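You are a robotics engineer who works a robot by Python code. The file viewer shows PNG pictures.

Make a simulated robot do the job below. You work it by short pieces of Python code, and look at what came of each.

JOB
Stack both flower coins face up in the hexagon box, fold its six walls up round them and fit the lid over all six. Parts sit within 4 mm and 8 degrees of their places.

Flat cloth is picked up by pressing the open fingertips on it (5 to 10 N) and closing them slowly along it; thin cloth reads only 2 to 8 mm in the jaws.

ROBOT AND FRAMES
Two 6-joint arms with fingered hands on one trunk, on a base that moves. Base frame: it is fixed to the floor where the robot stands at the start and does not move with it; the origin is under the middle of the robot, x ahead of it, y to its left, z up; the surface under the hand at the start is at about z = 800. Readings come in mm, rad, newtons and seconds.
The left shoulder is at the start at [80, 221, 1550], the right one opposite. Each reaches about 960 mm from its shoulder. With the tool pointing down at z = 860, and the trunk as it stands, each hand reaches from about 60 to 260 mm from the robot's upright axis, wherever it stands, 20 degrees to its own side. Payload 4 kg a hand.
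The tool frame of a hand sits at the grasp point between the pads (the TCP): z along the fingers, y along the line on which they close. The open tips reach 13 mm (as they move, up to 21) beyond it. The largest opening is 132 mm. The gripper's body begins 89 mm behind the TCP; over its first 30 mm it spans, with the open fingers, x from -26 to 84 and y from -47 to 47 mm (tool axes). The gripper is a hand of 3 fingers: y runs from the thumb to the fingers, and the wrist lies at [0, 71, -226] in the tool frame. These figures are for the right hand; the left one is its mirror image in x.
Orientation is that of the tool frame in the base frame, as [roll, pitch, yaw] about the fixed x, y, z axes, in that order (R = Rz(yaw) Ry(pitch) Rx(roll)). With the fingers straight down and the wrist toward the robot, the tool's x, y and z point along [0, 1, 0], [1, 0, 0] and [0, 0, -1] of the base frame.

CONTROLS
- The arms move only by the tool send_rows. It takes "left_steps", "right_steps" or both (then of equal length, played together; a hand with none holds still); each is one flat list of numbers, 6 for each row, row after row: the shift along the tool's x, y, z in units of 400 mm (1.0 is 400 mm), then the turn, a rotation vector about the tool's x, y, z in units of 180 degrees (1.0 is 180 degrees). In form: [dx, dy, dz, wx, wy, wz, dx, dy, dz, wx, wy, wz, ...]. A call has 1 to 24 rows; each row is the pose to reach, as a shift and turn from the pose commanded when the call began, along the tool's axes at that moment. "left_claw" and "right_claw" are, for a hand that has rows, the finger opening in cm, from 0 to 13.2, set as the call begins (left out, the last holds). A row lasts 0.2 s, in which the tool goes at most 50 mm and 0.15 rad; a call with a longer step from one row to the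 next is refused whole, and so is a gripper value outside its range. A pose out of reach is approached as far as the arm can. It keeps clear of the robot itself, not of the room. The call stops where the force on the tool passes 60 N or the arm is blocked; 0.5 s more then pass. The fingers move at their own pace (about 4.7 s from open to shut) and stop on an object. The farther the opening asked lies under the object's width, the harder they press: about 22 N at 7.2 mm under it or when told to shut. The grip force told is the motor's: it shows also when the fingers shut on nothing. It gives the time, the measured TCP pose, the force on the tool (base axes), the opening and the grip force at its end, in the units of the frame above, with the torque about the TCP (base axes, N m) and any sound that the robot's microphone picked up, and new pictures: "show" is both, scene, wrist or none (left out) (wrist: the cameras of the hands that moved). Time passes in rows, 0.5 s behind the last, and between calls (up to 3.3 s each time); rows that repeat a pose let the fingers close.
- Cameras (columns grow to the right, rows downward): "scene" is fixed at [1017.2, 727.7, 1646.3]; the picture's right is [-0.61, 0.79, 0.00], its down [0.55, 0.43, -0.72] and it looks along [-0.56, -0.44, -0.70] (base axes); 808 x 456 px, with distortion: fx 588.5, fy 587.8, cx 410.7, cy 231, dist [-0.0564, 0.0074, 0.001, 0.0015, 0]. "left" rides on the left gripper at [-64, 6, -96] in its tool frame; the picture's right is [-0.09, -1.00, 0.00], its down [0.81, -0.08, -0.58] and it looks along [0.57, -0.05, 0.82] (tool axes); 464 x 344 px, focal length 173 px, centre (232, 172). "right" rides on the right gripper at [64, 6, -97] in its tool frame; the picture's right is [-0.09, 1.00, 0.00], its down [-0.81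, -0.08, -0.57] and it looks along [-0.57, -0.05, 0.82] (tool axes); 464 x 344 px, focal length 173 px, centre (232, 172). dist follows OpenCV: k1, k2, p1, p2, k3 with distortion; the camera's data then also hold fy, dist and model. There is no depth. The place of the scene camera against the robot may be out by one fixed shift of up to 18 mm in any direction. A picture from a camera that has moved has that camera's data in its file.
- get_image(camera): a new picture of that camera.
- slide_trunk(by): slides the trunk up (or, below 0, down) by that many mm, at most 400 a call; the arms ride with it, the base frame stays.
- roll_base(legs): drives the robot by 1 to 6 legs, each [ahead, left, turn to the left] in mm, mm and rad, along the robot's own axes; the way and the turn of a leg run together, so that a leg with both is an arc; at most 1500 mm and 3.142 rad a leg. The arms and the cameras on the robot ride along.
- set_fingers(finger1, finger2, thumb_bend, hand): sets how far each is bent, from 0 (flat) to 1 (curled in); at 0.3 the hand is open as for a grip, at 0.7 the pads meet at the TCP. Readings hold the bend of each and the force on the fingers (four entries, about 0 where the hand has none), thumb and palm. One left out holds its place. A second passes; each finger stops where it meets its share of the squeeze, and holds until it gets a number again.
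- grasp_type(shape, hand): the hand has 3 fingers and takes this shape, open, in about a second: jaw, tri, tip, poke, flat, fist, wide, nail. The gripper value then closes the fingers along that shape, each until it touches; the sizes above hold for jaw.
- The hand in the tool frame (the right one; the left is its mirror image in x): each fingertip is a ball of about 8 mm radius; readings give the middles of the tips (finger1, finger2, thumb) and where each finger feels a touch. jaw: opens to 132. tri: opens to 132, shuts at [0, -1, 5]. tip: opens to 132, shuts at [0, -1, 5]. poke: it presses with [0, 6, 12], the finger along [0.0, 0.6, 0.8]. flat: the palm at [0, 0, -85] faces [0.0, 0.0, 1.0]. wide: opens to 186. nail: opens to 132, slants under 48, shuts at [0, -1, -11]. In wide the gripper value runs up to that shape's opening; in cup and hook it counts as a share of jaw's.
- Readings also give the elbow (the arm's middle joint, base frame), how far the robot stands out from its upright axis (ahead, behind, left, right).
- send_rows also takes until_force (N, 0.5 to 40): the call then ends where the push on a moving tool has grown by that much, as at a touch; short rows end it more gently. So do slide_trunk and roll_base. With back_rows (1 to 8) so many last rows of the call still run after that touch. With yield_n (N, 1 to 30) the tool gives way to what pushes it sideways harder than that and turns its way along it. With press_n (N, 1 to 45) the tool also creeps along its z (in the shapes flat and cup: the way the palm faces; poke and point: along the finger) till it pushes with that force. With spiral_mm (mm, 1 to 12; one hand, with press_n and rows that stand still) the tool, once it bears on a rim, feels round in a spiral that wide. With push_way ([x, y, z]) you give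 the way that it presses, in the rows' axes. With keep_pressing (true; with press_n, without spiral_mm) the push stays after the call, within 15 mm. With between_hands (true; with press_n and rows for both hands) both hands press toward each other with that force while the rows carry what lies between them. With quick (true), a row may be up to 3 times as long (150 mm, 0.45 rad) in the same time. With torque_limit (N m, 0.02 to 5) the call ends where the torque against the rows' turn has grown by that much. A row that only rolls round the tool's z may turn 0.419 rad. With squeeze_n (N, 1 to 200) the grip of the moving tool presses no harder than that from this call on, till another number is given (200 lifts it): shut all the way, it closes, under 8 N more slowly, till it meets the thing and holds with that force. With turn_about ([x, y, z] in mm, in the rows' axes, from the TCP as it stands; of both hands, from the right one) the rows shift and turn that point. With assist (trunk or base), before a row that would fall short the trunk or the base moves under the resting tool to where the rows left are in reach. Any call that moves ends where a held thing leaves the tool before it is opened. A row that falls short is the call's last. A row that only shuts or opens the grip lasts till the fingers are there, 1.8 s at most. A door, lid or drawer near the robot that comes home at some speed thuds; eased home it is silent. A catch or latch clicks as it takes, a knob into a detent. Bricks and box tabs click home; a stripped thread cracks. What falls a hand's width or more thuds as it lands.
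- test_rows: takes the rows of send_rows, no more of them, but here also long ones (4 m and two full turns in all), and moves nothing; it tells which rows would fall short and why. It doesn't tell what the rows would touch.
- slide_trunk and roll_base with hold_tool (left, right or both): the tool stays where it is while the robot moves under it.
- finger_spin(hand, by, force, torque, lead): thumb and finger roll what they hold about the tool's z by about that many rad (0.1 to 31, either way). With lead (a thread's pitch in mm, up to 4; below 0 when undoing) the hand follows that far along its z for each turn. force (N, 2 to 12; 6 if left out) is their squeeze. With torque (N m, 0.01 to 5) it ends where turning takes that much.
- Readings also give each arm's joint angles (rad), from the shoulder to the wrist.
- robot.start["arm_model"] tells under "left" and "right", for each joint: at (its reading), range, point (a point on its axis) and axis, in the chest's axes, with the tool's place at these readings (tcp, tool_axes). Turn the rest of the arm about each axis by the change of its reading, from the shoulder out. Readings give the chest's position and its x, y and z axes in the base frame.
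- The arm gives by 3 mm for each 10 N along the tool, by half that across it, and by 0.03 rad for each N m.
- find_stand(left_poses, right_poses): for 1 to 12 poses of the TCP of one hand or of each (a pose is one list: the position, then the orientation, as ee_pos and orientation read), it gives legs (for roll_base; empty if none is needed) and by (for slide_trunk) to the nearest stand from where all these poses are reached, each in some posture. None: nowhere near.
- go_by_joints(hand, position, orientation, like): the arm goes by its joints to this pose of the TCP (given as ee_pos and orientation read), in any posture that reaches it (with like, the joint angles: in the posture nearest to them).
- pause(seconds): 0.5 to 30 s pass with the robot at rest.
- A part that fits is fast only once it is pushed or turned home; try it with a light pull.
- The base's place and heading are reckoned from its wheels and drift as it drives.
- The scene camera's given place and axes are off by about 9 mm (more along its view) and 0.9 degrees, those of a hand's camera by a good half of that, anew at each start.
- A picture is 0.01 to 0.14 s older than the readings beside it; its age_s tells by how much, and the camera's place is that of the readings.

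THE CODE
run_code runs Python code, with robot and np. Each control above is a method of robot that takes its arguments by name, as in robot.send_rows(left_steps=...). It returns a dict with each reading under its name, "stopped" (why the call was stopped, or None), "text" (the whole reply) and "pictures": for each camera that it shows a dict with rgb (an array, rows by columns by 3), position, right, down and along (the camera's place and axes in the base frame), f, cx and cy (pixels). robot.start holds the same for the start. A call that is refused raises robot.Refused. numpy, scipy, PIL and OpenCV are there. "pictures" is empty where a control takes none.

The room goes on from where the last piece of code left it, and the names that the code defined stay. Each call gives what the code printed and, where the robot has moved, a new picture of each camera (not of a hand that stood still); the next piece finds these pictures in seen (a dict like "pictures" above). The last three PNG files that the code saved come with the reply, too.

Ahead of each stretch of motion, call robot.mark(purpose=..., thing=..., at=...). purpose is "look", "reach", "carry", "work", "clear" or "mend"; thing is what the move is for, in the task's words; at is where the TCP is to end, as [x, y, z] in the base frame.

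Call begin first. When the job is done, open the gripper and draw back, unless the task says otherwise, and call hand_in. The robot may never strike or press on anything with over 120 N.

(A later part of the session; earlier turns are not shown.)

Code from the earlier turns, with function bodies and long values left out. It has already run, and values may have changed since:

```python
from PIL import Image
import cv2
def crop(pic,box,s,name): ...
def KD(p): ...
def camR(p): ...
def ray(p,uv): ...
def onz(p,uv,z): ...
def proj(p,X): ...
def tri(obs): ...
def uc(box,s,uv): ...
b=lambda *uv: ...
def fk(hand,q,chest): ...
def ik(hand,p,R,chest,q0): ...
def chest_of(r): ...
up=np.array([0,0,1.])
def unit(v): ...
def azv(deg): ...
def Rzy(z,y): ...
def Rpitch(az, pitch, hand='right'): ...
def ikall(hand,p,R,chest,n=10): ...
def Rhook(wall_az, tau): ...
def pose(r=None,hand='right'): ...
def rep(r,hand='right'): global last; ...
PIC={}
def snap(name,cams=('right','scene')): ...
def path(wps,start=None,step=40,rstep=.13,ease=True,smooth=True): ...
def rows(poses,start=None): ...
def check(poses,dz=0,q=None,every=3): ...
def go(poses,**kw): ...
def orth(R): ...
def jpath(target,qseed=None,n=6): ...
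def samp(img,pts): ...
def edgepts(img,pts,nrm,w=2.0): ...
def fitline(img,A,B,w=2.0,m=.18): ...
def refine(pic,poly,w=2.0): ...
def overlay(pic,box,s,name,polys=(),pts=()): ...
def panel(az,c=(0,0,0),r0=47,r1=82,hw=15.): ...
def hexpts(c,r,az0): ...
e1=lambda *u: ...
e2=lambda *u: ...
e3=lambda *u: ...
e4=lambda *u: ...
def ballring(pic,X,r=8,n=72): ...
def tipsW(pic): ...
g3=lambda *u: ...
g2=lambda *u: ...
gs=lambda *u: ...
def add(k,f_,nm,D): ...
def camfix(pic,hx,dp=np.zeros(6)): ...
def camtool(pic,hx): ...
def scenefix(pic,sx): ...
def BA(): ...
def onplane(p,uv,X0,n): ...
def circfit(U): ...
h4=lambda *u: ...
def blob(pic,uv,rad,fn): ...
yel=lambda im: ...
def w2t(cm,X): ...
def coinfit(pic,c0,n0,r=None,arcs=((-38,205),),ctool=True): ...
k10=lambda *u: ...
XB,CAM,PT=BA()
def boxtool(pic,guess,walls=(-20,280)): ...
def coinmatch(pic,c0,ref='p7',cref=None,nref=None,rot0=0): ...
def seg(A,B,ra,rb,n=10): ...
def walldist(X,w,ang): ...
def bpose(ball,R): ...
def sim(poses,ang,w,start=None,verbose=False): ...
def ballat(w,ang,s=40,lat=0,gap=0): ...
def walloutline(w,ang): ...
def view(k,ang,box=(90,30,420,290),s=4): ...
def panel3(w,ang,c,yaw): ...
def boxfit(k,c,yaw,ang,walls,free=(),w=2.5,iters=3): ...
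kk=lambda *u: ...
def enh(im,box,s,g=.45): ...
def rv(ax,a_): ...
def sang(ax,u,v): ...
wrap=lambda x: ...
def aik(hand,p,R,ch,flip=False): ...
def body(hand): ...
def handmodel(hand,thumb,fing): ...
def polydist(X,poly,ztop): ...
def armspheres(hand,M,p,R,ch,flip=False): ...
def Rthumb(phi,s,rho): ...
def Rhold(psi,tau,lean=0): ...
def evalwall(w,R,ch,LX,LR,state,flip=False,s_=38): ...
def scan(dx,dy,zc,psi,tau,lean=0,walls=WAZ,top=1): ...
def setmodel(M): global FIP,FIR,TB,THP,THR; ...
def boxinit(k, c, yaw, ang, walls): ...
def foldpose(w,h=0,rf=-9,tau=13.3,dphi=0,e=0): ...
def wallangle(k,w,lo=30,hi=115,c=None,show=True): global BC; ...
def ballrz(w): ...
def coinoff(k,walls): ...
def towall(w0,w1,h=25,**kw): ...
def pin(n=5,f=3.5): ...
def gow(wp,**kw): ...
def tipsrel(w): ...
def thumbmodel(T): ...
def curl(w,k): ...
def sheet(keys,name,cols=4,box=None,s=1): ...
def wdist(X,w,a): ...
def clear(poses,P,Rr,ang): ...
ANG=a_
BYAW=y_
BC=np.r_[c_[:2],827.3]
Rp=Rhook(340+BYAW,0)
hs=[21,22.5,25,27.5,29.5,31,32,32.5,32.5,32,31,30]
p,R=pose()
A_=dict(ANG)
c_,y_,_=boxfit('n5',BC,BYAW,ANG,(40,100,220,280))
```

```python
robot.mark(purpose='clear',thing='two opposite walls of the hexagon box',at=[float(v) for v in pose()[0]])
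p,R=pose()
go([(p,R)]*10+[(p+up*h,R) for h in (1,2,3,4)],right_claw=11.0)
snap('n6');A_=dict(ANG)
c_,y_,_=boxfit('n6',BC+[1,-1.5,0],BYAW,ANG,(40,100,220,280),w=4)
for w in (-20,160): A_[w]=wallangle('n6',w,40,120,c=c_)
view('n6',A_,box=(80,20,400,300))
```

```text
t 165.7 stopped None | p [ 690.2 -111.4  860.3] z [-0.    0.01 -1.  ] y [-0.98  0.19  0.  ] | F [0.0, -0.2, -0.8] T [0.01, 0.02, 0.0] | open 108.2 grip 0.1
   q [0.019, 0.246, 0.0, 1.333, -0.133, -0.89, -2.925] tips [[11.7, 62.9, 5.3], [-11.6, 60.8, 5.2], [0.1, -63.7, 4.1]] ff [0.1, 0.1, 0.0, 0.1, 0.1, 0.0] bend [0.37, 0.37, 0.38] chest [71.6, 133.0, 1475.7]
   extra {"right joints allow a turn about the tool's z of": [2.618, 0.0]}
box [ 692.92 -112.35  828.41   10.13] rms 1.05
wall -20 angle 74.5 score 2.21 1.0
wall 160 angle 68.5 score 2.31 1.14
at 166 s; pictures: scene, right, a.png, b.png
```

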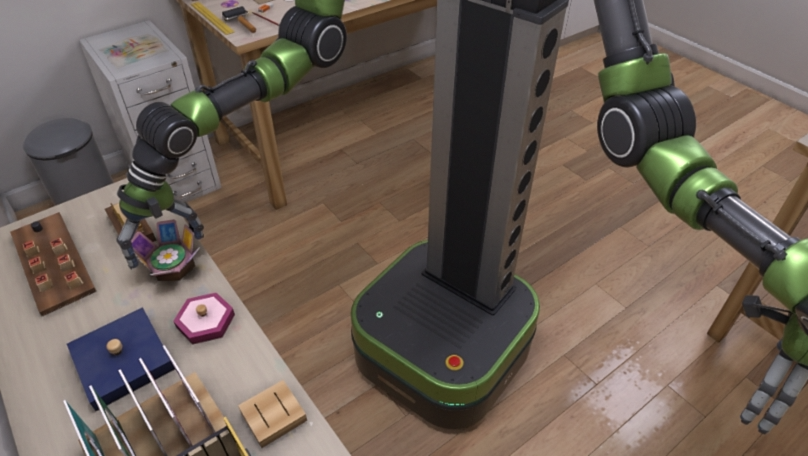

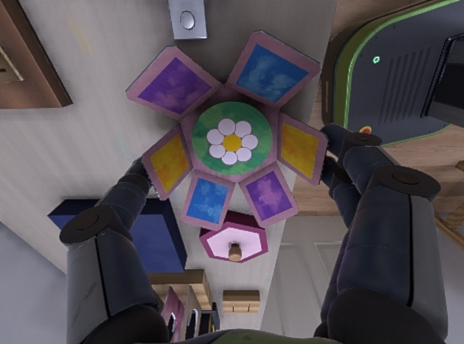

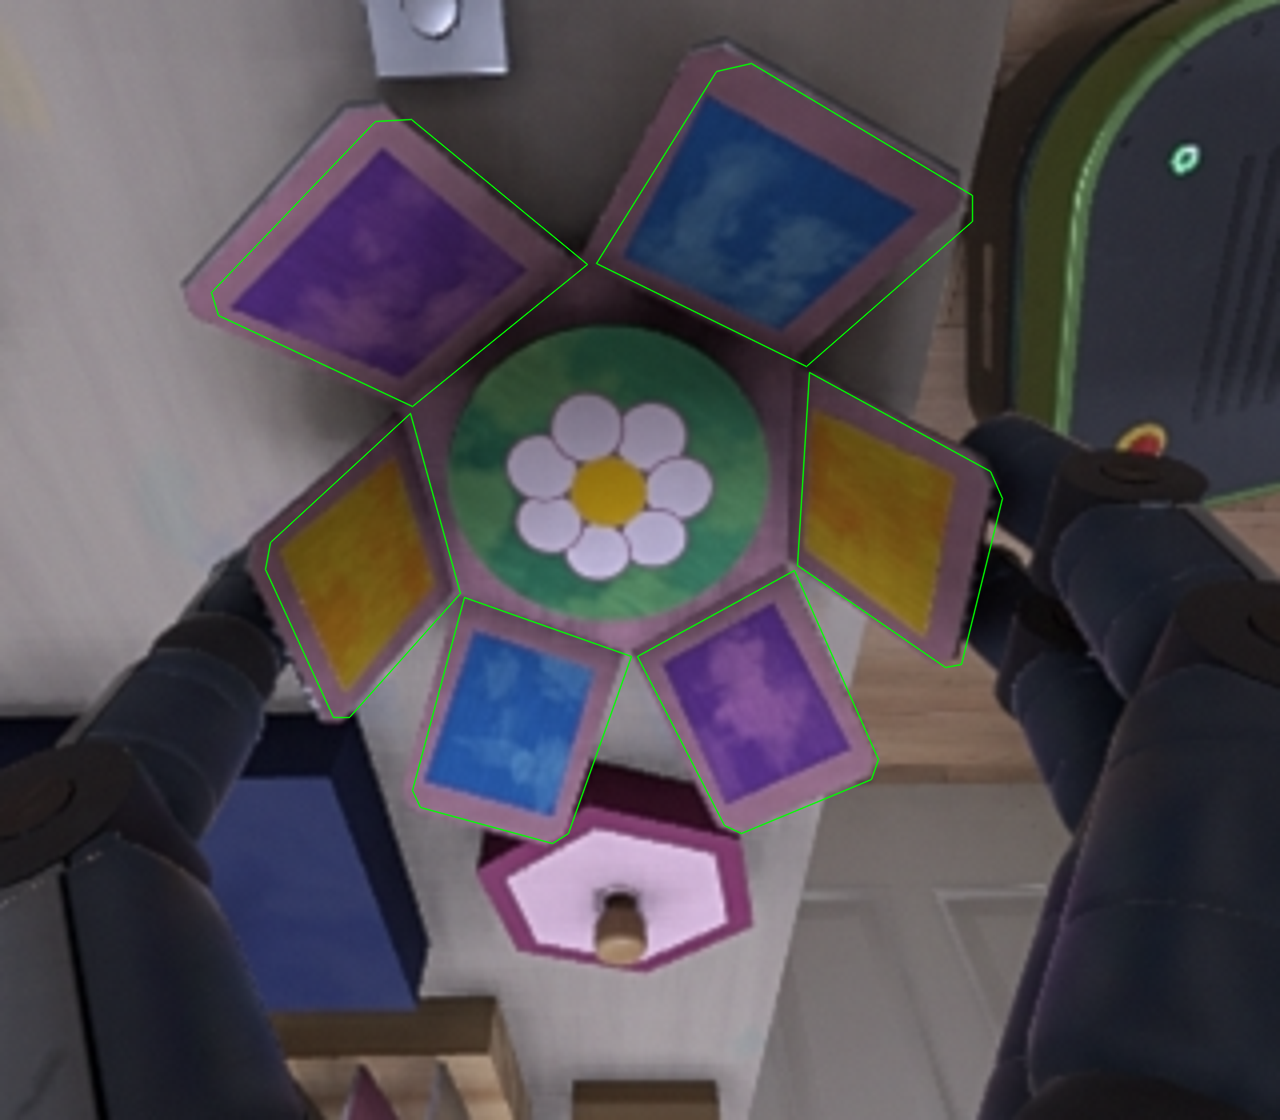

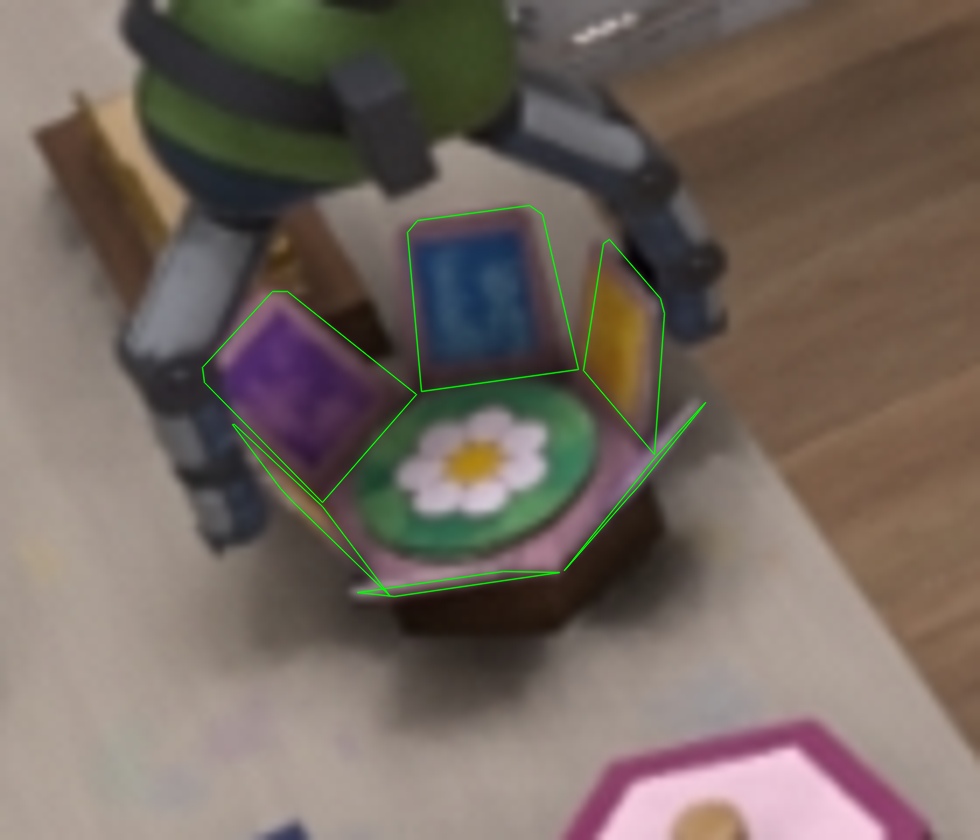

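```python
BC=np.r_[c_[:2],827.5];BYAW=y_
p,R=pose()
go([(p+up*h,R) for h in (0,0,0,0,0,1,3,5)],right_claw=15.6)
snap('n7');A_=dict(ANG)
for w in (-20,160): A_[w]=wallangle('n7',w,40,120)
c_,y_,a_=boxfit('n7',BC,BYAW,A_,tuple(ANG),free=tuple(ANG));ANG=a_;BYAW=y_;BC=np.r_[c_[:2],827.4]
coinoff('n7',tuple(ANG))
view('n7',ANG,box=(80,20,400,300))
```

```text
t 168.4 stopped None | p [ 689.9 -111.5  864.8] z [-0.    0.01 -1.  ] y [-0.98  0.19  0.  ] | F [0.0, 0.1, 0.6] T [-0.02, -0.03, 0.02] | open 155.1 grip 0.0
   q [0.019, 0.246, 0.0, 1.349, -0.131, -0.908, -2.929] tips [[11.3, 86.5, -1.6], [-12.3, 86.2, -2.2], [0.4, -87.6, -3.3]] ff [0.0, 0.1, 0.0, 0.1, 0.0, 0.0] bend [0.19, 0.19, 0.31] chest [71.6, 132.9, 1475.7]
   extra {"right joints allow a turn about the tool's z of": [2.618, 0.0]}
wall -20 angle 73.5 score 2.1 0.96
wall 160 angle 67.0 score 2.04 0.96
box [ 692.58 -112.14  826.79   10.16   73.42   49.08   50.58   68.76   49.42   50.83] rms 1.02
box [ 692.58 -112.14  826.79   10.16] rms 1.02
coin offset [-1.02 -1.84  4.4 ]
at 168 s; pictures: scene, right, a.png, b.png
```

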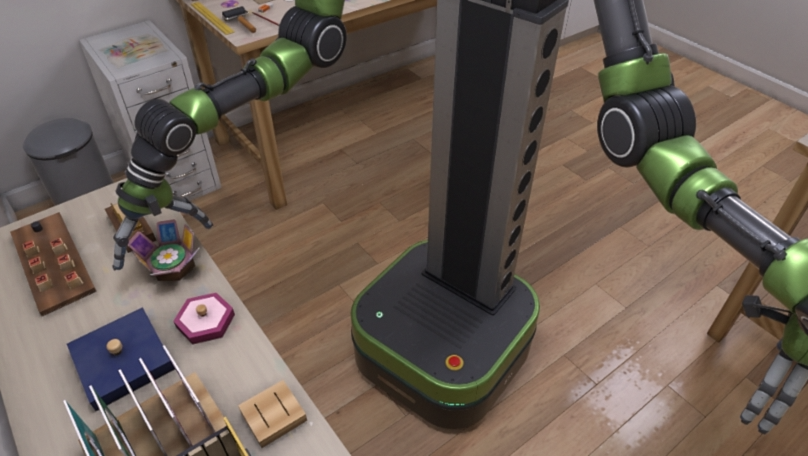

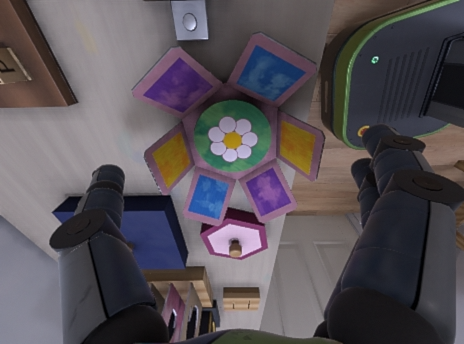

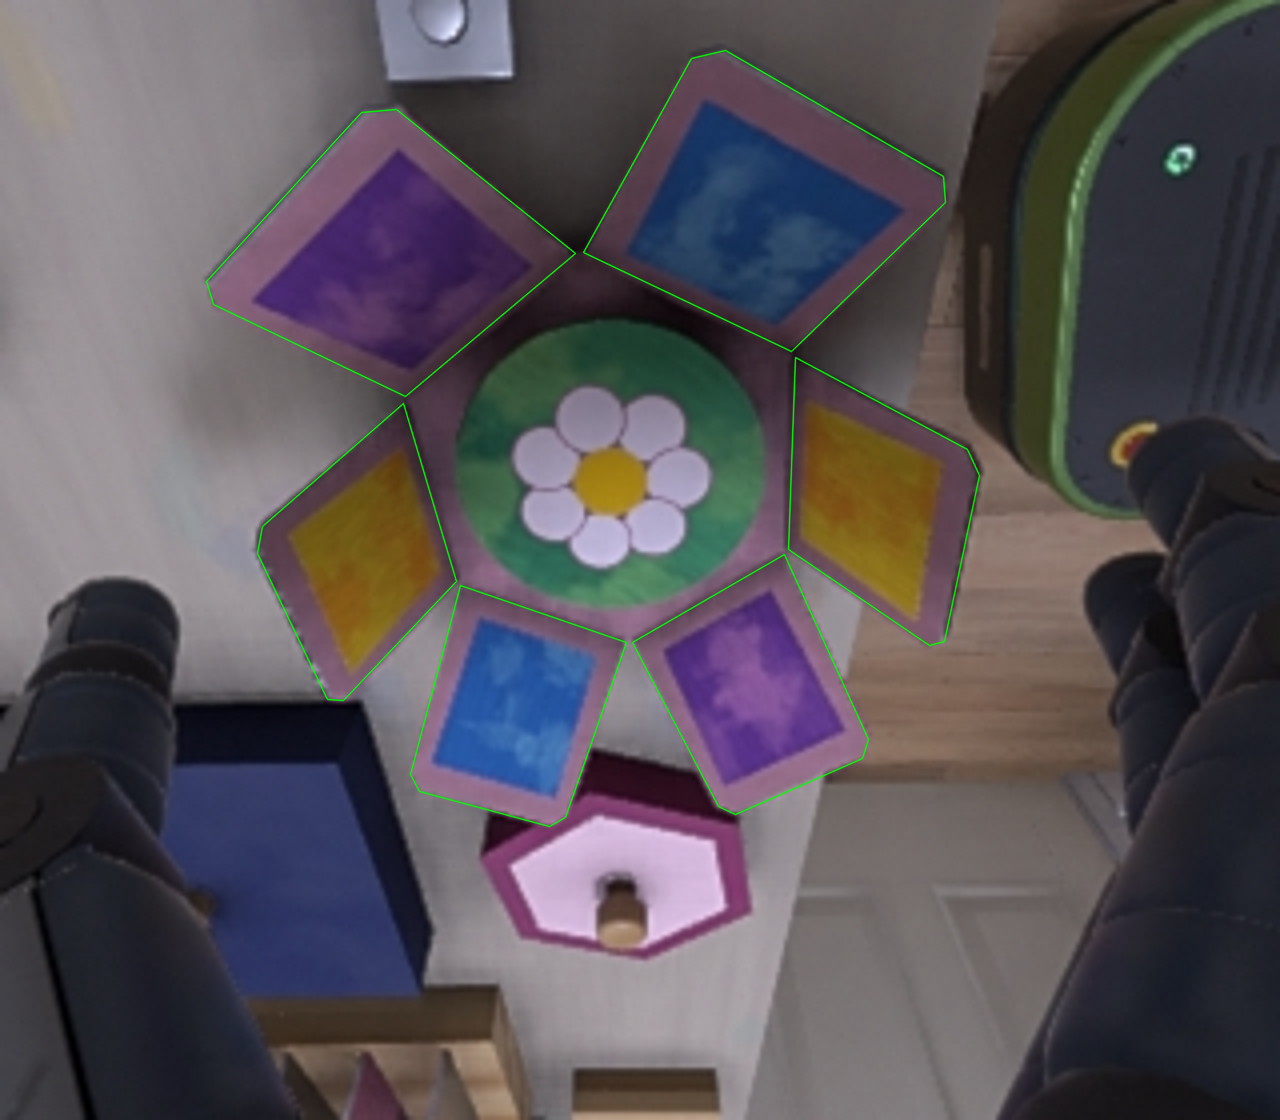

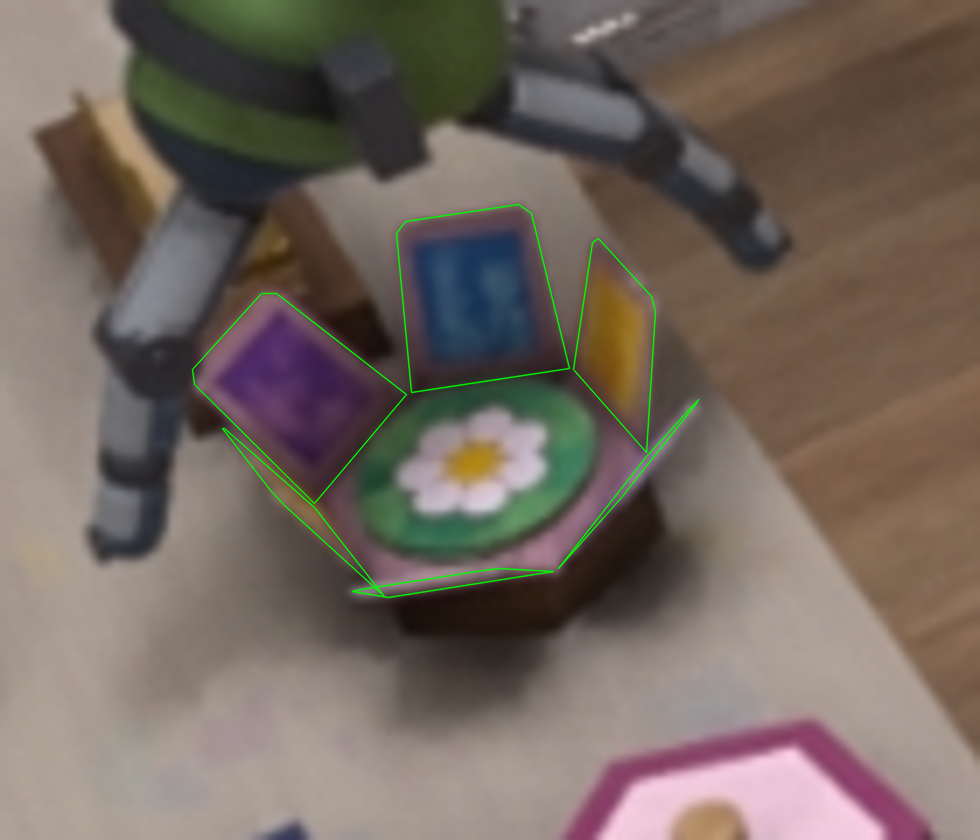

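```python
sheet(['n1','n2','n6','n3','n4','n5'],'a.png',cols=2,box=(30,100,464,344),s=2.2)
sheet(['n1','n4','k3','f3','f8','g1'],'b.png',cols=3,s=1.4)
crop(PIC['n7_s'],(160,275,250,355),12,'c.png')
```

```text
at 168 s; pictures: a.png, b.png, c.png
```

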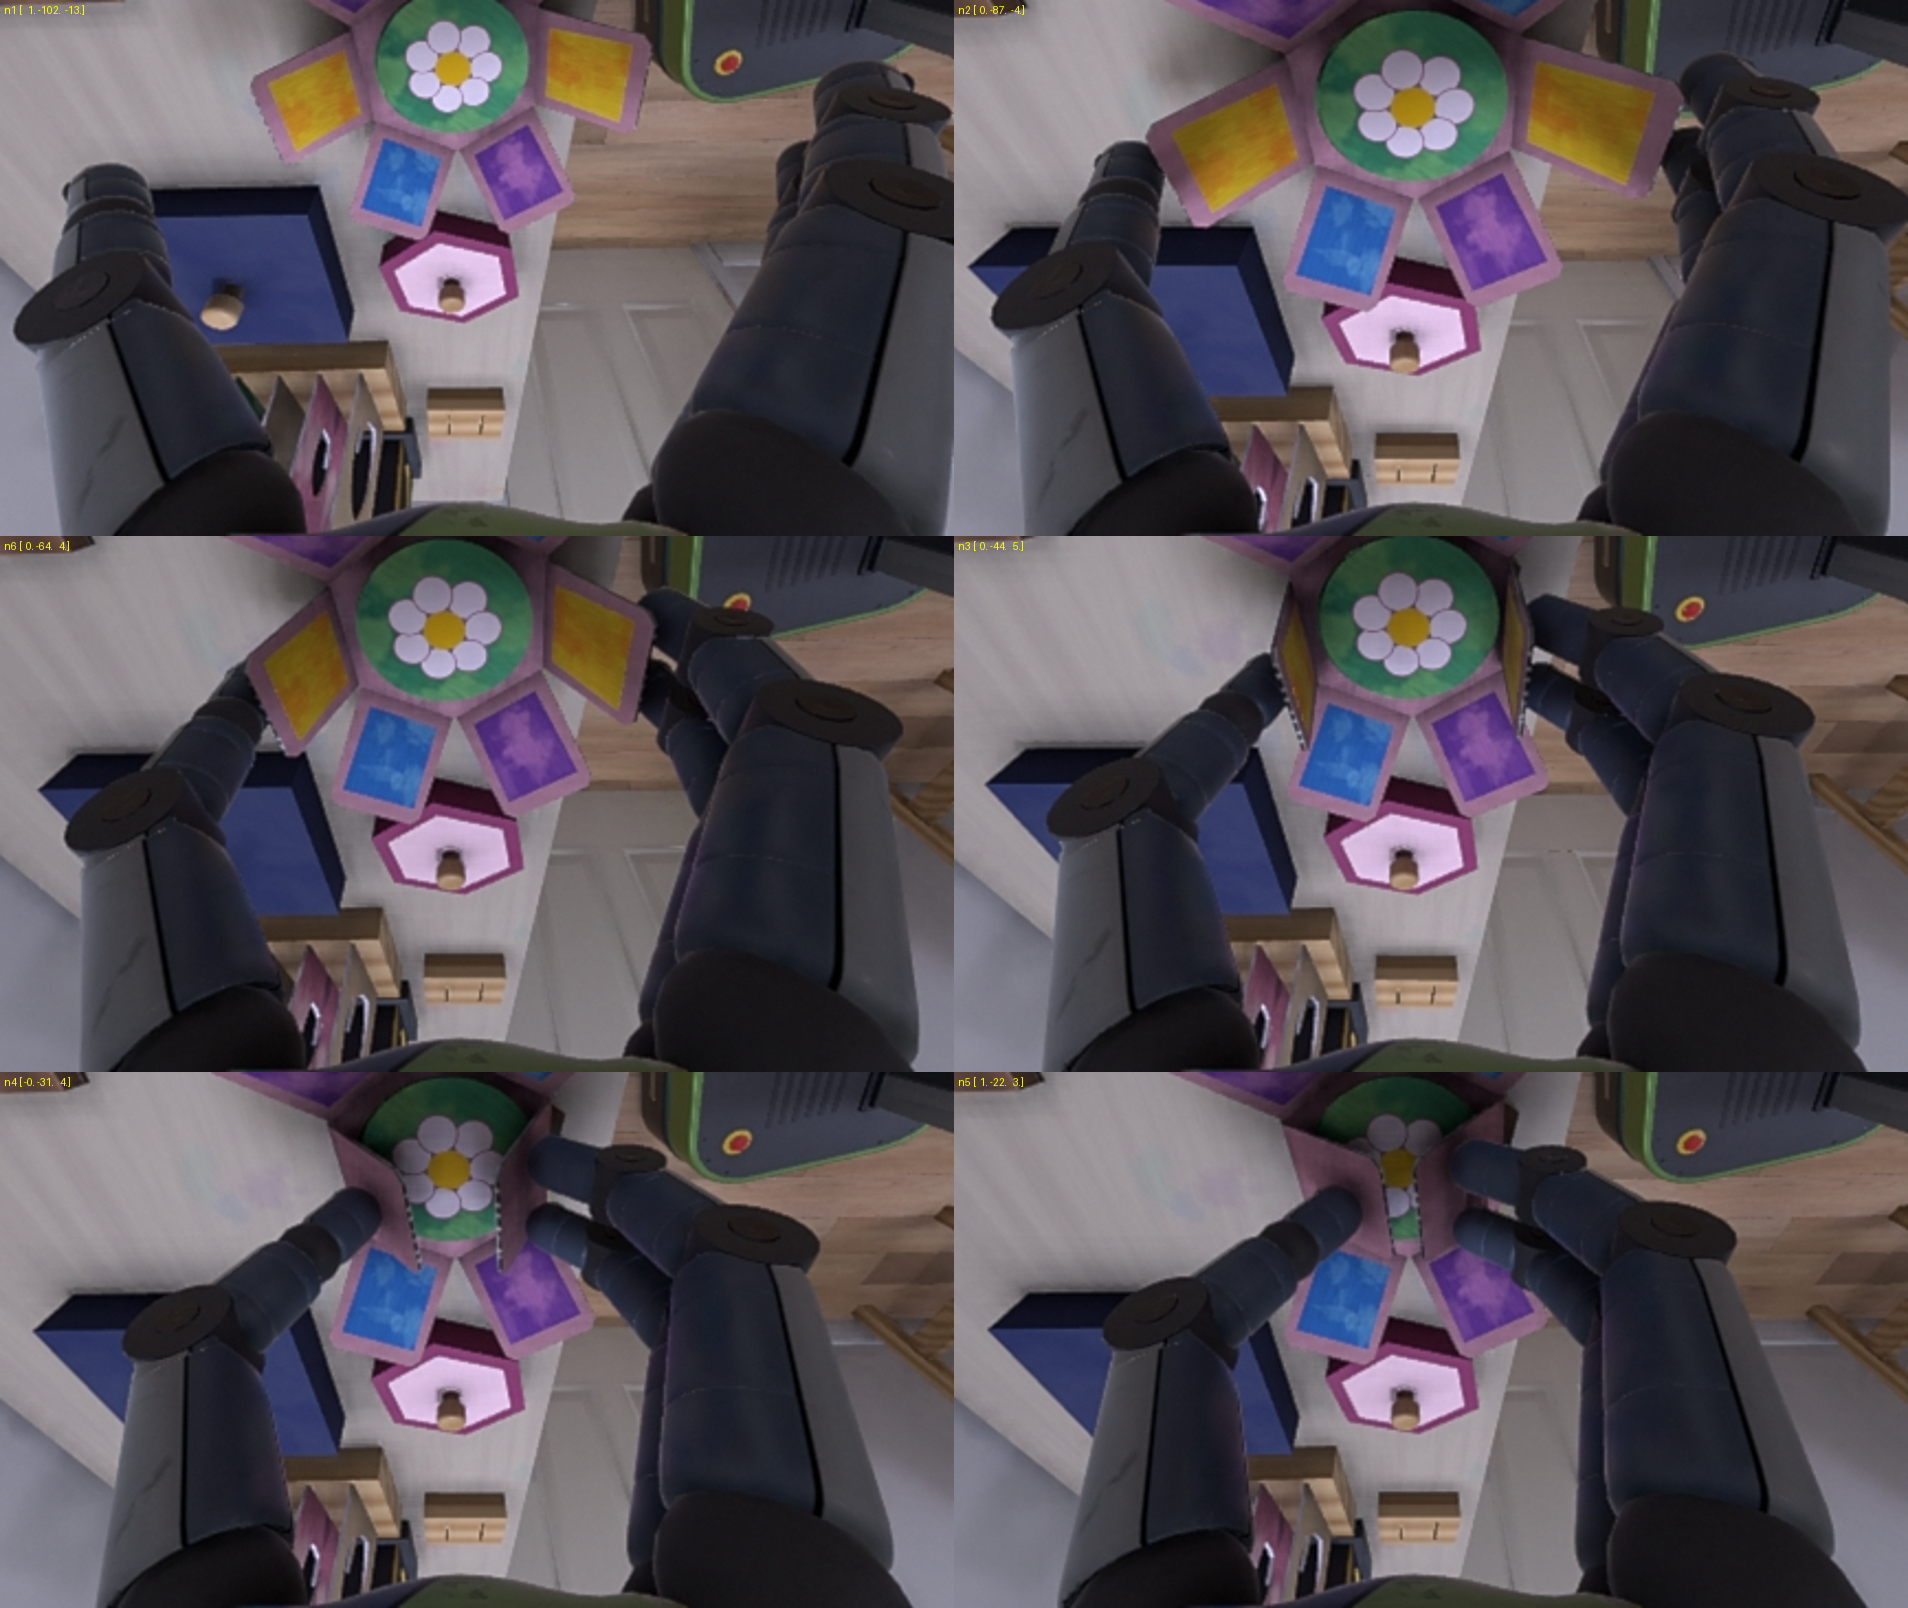

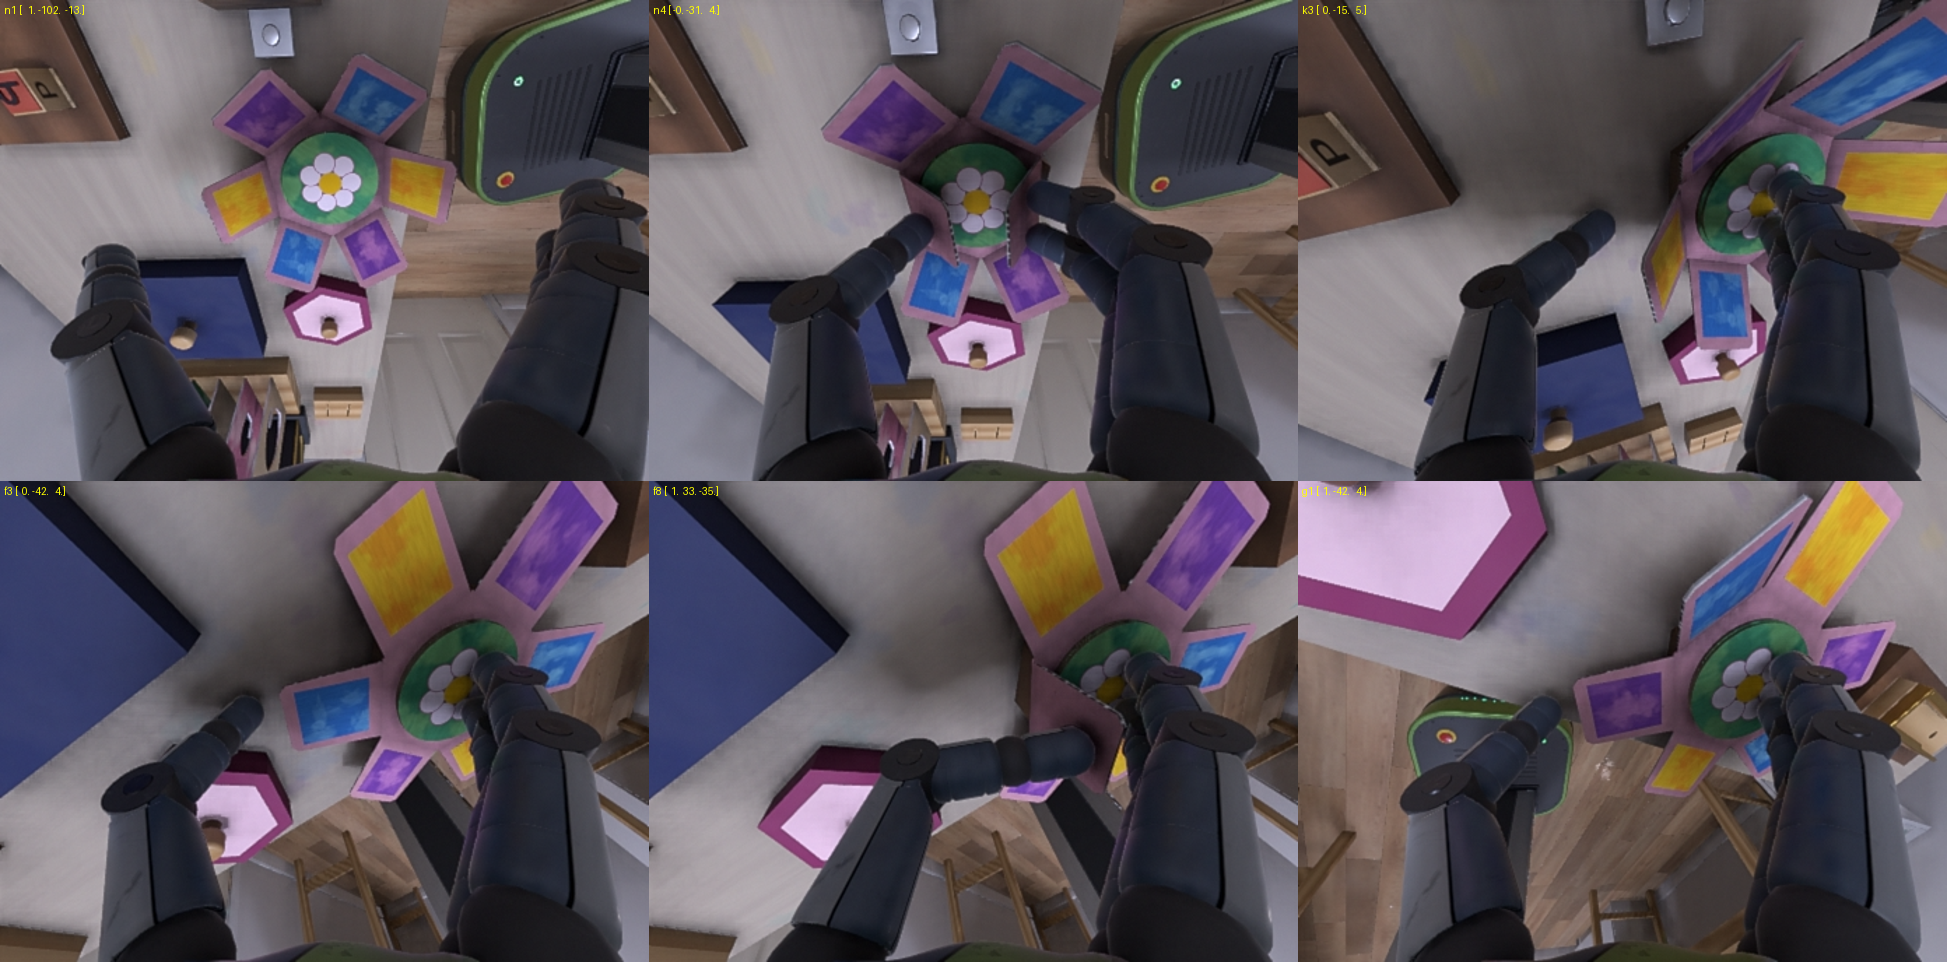

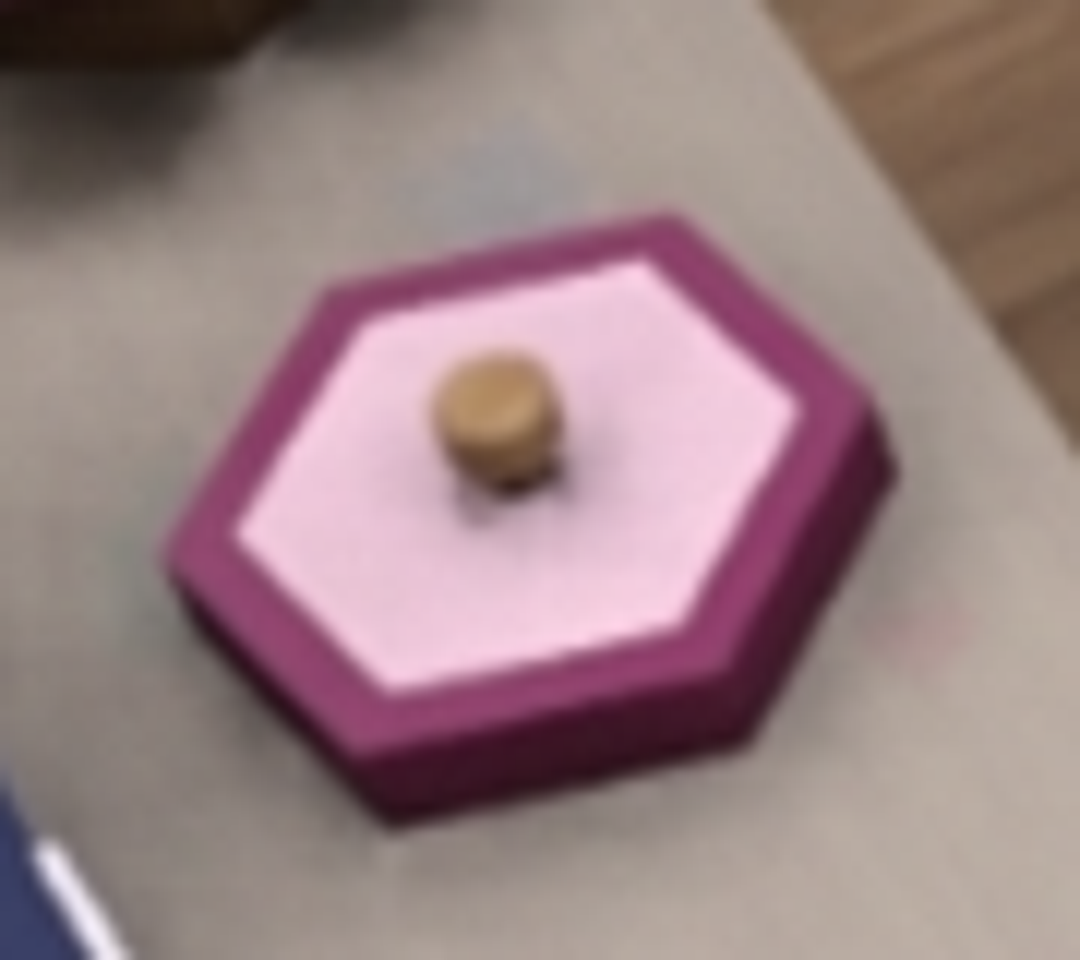

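```python
obs={'n1':[(67.3,231.8),(440.5,189.5),(436.8,146.4),None],'n2':[(77.3,227.3),(430.5,181.8),(400.9,142.3),None],'n6':[(88.2,220.9),(406.4,175.9),(363.2,137.7),(133.6,183.6)],
'n3':[(98.6,215.5),(390.9,174.5),(335,138.2),(154.5,181.4)],'n4':[(110.9,210.5),(374.1,171.8),(317.3,138.6),(170.9,179.5)],'n5':[(122.3,207.3),(358.2,170.9),(302.3,138.6),(182.7,177.3)]}
ct=camtool(PIC['n1'],XB[:6])
def onx(u,x):
    d=ct['along']+ct['right']*(u[0]-.3-ct['cx'])/ct['f']+ct['down']*(u[1]-.3-ct['cy'])/ct['f'];return ct['position']+d*(x-ct['position'][0])/d[0]
for k,o in obs.items():
    print(k,'thumb j2',onx(o[0],12.5)[1:].round(1),'j3',None if o[3] is None else onx(o[3],0)[1:].round(1),'tip',PIC[k]['tips'][2][1:],'| f j2',onx(o[1],23.5)[1:].round(1),'j3',onx(o[2],22)[1:].round(1),'tip',PIC[k]['tips'][0][1:])
# disk widths n4
f_=lambda u,v:(30+u/2.2,100+(v-1072)/2.2)
print(np.linalg.norm(onx(f_(124,1345),12)-onx(f_(230,1302),12)),np.linalg.norm(onx(f_(695,1220),23)-onx(f_(819,1250),23)),np.linalg.norm(onx(f_(598,1153),21.5)-onx(f_(666,1162),21.5)))
print('second finger small disk',onx(f_(610,1238),-2))
```

```text
n1 thumb j2 [-64.7 -58.4] j3 None tip [-101.7, -13.2] | f j2 [ 62.4 -60.1] j3 [ 85.8 -33.7] tip [102.4, -12.0]
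n2 thumb j2 [-62.  -56.5] j3 None tip [-86.7, -3.6] | f j2 [ 62.8 -56.5] j3 [ 76.  -27.8] tip [85.4, -1.1]
n6 thumb j2 [-59.6 -53.5] j3 [-65.5 -13.5] tip [-63.7, 4.1] | f j2 [ 58.4 -52.8] j3 [ 64.2 -20.3] tip [62.9, 5.3]
n3 thumb j2 [-56.9 -50.9] j3 [-52.  -12.9] tip [-43.5, 4.6] | f j2 [ 54.5 -51.5] j3 [ 51.9 -18.2] tip [43.2, 5.6]
n4 thumb j2 [-52.9 -48.5] j3 [-41.4 -12.2] tip [-30.6, 4.5] | f j2 [ 50.4 -49.4] j3 [ 43.7 -16.9] tip [31.5, 4.4]
n5 thumb j2 [-48.6 -47.1] j3 [-34.1 -10.8] tip [-22.0, 2.7] | f j2 [ 45.7 -48.2] j3 [ 36.7 -15.4] tip [22.0, 3.8]
18.290925617616143 16.059011320492427 14.76319765414518
second finger small disk [ -2.    42.48 -16.08]
at 168 s; pictures: none, as the robot has not moved
```

```python
CH={}
for k,o in obs.items():
    t2=onx(o[0],10.3)[1:];tt=np.array(PIC[k]['tips'][2][1:]);t3=onx(o[3],0)[1:] if o[3] else None
    f2=onx(o[1],21.5)[1:];f3=onx(o[2],20.5)[1:];ft=np.array(PIC[k]['tips'][0][1:])
    if t3 is None: t3=t2+(tt-t2)*.68
    CH[k]=(np.array([[-37,-91],t2,t3,tt]),np.array([[35,-91],f2,f3,ft]))
    print(k,t2.round(1),t3.round(1),tt,np.linalg.norm(np.diff(CH[k][0],axis=0),axis=1).round(1),'|',f2.round(1),f3.round(1),ft,np.linalg.norm(np.diff(CH[k][1],axis=0),axis=1).round(1))
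def silh(k,chains,name,s=3):
    im=np.array(Image.fromarray(np.clip((PIC[k]['rgb']/255.)**.6*255,0,255).astype(np.uint8)).resize((464*s,344*s),Image.BICUBIC))
    v,u=np.mgrid[0:344*s,0:464*s];u=(u+.5)/s-.5;v=(v+.5)/s-.5
    D=ct['along']+ct['right']*((u-ct['cx'])/ct['f'])[...,None]+ct['down']*((v-ct['cy'])/ct['f'])[...,None];D/=np.linalg.norm(D,axis=2,keepdims=True)
    for x,C,rs in chains:
        m=np.zeros(u.shape,bool)
        for i in range(3):
            for t in np.linspace(0,1,14):
                c=np.r_[x,C[i]+(C[i+1]-C[i])*t]-ct['position'];m|=(c@c-(D@c)**2)<rs[i]**2
        cs,_=cv2.findContours(m.astype(np.uint8),cv2.RETR_LIST,cv2.CHAIN_APPROX_NONE);cv2.drawContours(im,cs,-1,(0,255,0),1)
    Image.fromarray(im).save(name)
for k,nm in (('n4','a.png'),('n2','b.png')): silh(k,[(0,CH[k][0],(10,8.5,8)),(12,CH[k][1],(10,8.5,8)),(-12,CH[k][1],(10,8.5,8))],nm)
```

```text
n1 [-67.7 -56.6] [-90.8 -27.1] [-101.7  -13.2] [46.1 37.5 17.6] | [ 65.3 -58.1] [ 88.7 -31.3] [102.4 -12. ] [44.7 35.6 23.7]
n2 [-64.9 -54.6] [-79.7 -19.9] [-86.7  -3.6] [45.9 37.7 17.8] | [ 65.7 -54.3] [ 78.6 -25.2] [85.4 -1.1] [47.8 31.8 25.1]
n6 [-62.4 -51.6] [-65.5 -13.5] [-63.7   4.1] [46.9 38.2 17.7] | [ 61.1 -50.5] [ 66.4 -17.4] [62.9  5.3] [48.2 33.4 23. ]
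n3 [-59.6 -48.9] [-52.  -12.9] [-43.5   4.6] [47.8 36.8 19.4] | [ 57.  -49.1] [ 53.6 -15.3] [43.2  5.6] [47.3 34.  23.3]
n4 [-55.4 -46.3] [-41.4 -12.2] [-30.6   4.5] [48.3 36.9 19.9] | [ 52.7 -46.8] [ 45.1 -13.9] [31.5  4.4] [47.6 33.8 22.9]
n5 [-50.9 -44.8] [-34.1 -10.8] [-22.    2.7] [48.3 37.9 18.1] | [ 47.8 -45.6] [ 37.8 -12.4] [22.   3.8] [47.2 34.7 22.6]
at 168 s; pictures: a.png, b.png
```

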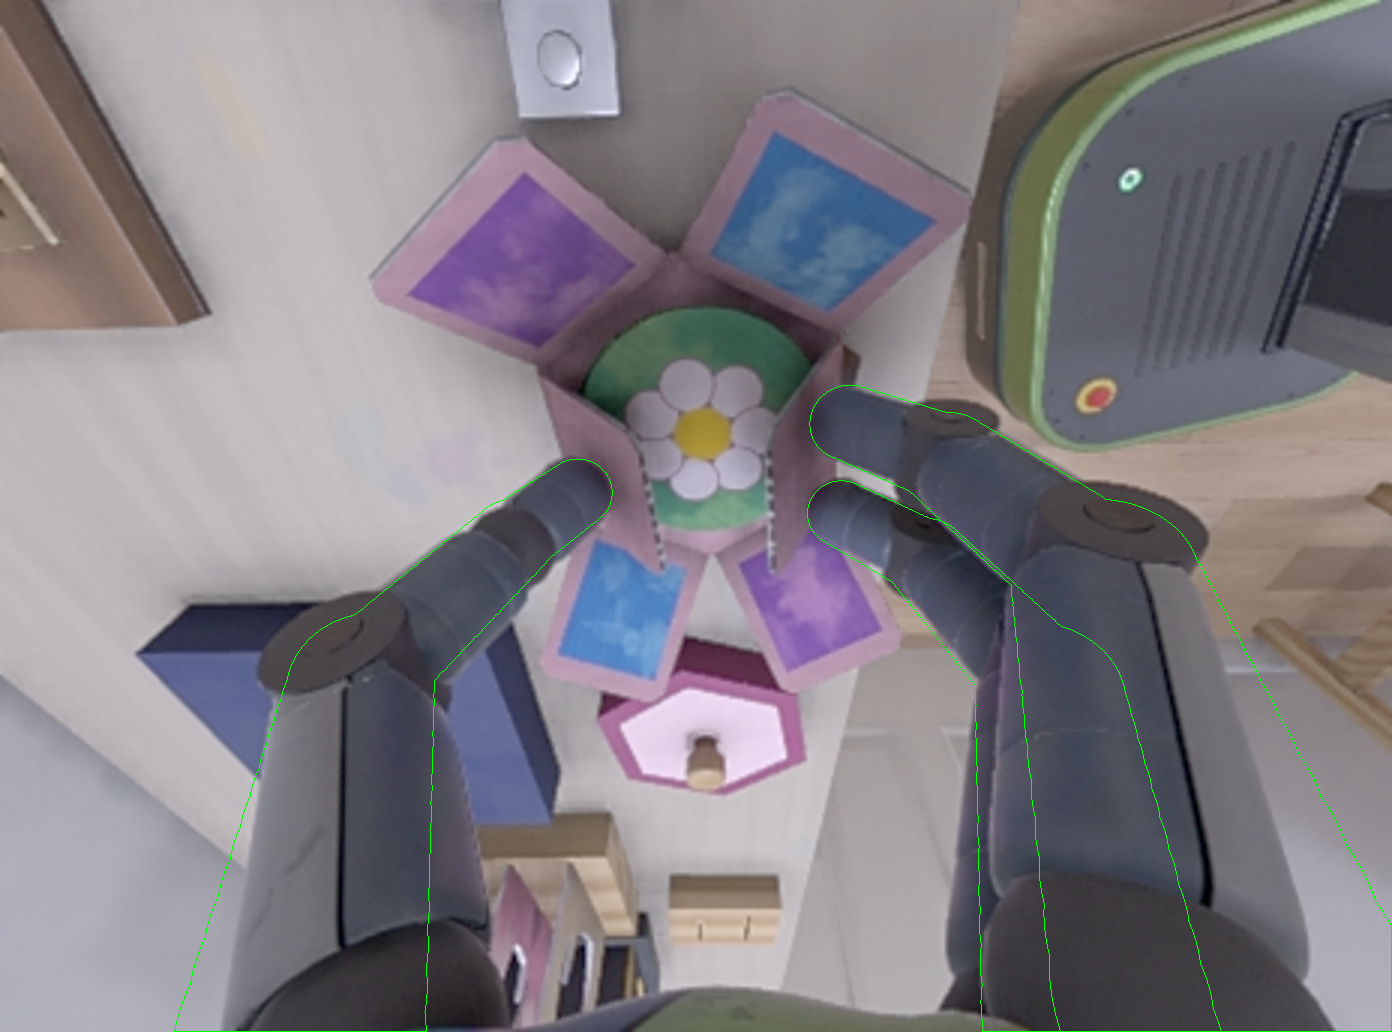

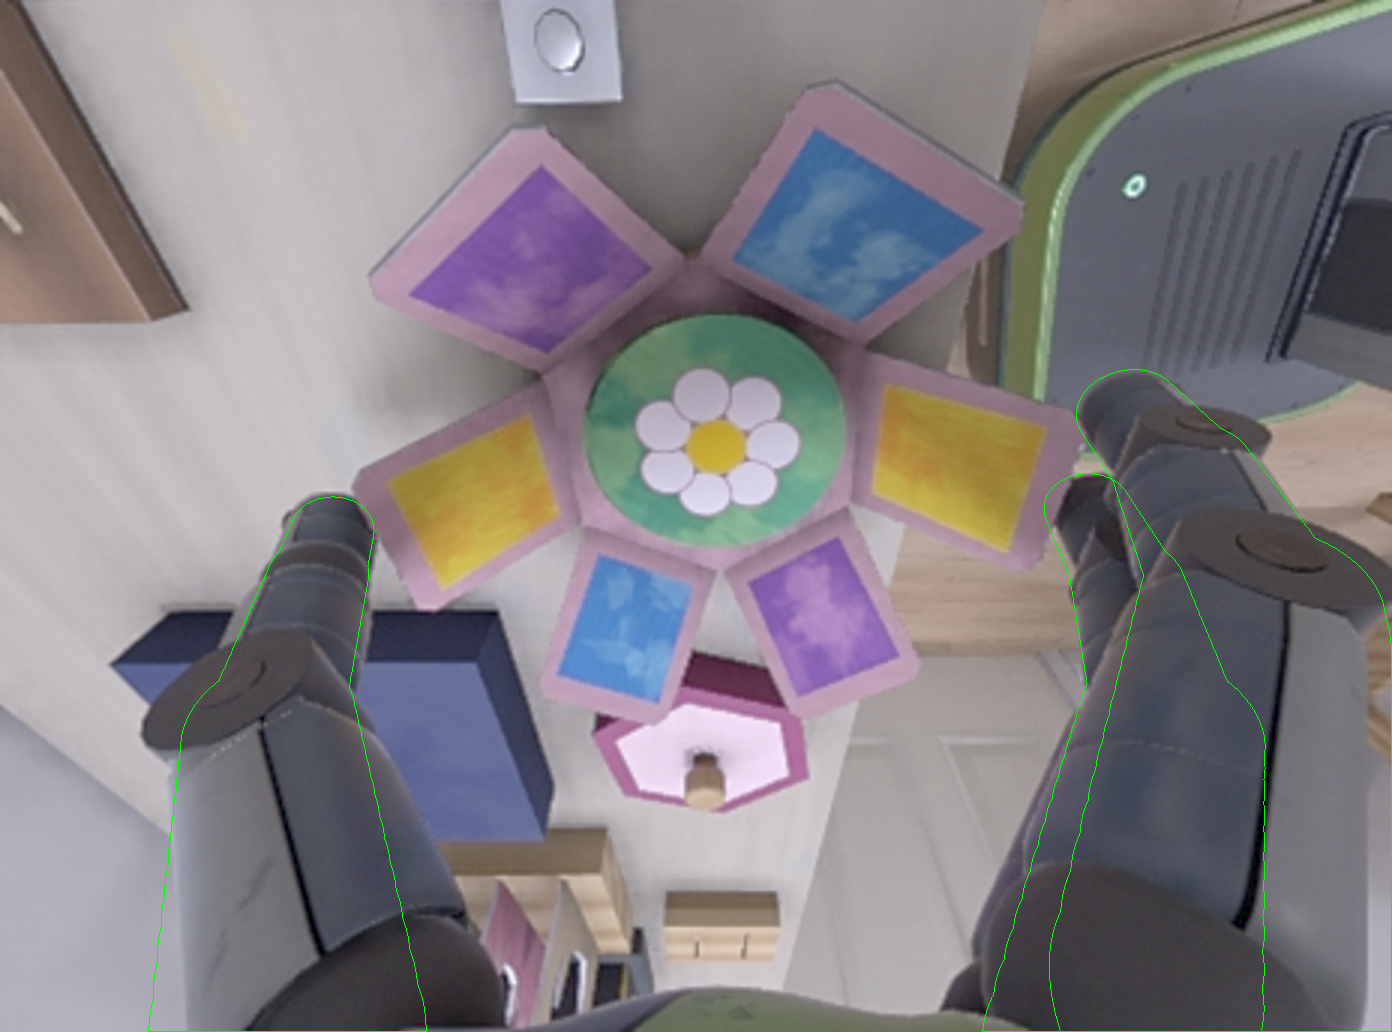

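```python
def topair(az):
    global Rp
    p,R=pose();Rp=Rhook(az+BYAW,0)
    robot.mark(purpose='reach',thing='two opposite walls of the hexagon box',at=[float(v) for v in BC+up*23])
    pl=path([(np.r_[BC[:2],p[2]-2],Rhook(az+BYAW+25,0)),(BC+up*23,Rp)],step=14,rstep=.13);check(pl,every=4)
    go(pl)
topair(280)
snap('o1');view('o1',ANG,box=(80,20,400,300))
c_,y_,a_=boxfit('o1',BC,BYAW,ANG,tuple(ANG),free=tuple(ANG))
```

```text
0 [ 690.35 -111.61  864.77] [ 0.01  0.26  0.    1.33 -0.19 -0.91 -2.83] 0.0
4 [ 692.57 -112.14  862.89] [-0.06  0.32  0.    1.23 -0.56 -1.1  -2.18] 0.0
8 [ 692.58 -112.14  850.4 ] [-0.09  0.42  0.    1.05 -0.69 -1.32 -1.71] 0.0
t 171.0 stopped None | p [ 692.9 -111.3  850. ] z [ 0. -0. -1.] y [-0.34  0.94 -0.  ] | F [1.1, 0.0, 0.7] T [-0.02, -0.04, 0.0] | open 155.1 grip 0.0
   q [-0.089, 0.407, 0.0, 1.077, -0.696, -1.332, -1.714] tips [[11.3, 86.5, -1.6], [-12.3, 86.2, -2.2], [0.4, -87.6, -3.3]] ff [0.0, 0.1, 0.0, 0.0, 0.0, 0.1] bend [0.19, 0.19, 0.31] chest [71.8, 133.1, 1475.7]
   extra {"right joints allow a turn about the tool's z of": [1.222, -1.047]}
box [ 692.12 -112.37  827.02   10.19   73.56   48.35   49.85   69.05   49.49   50.59] rms 1.6
at 171 s; pictures: scene, right, a.png, b.png
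```

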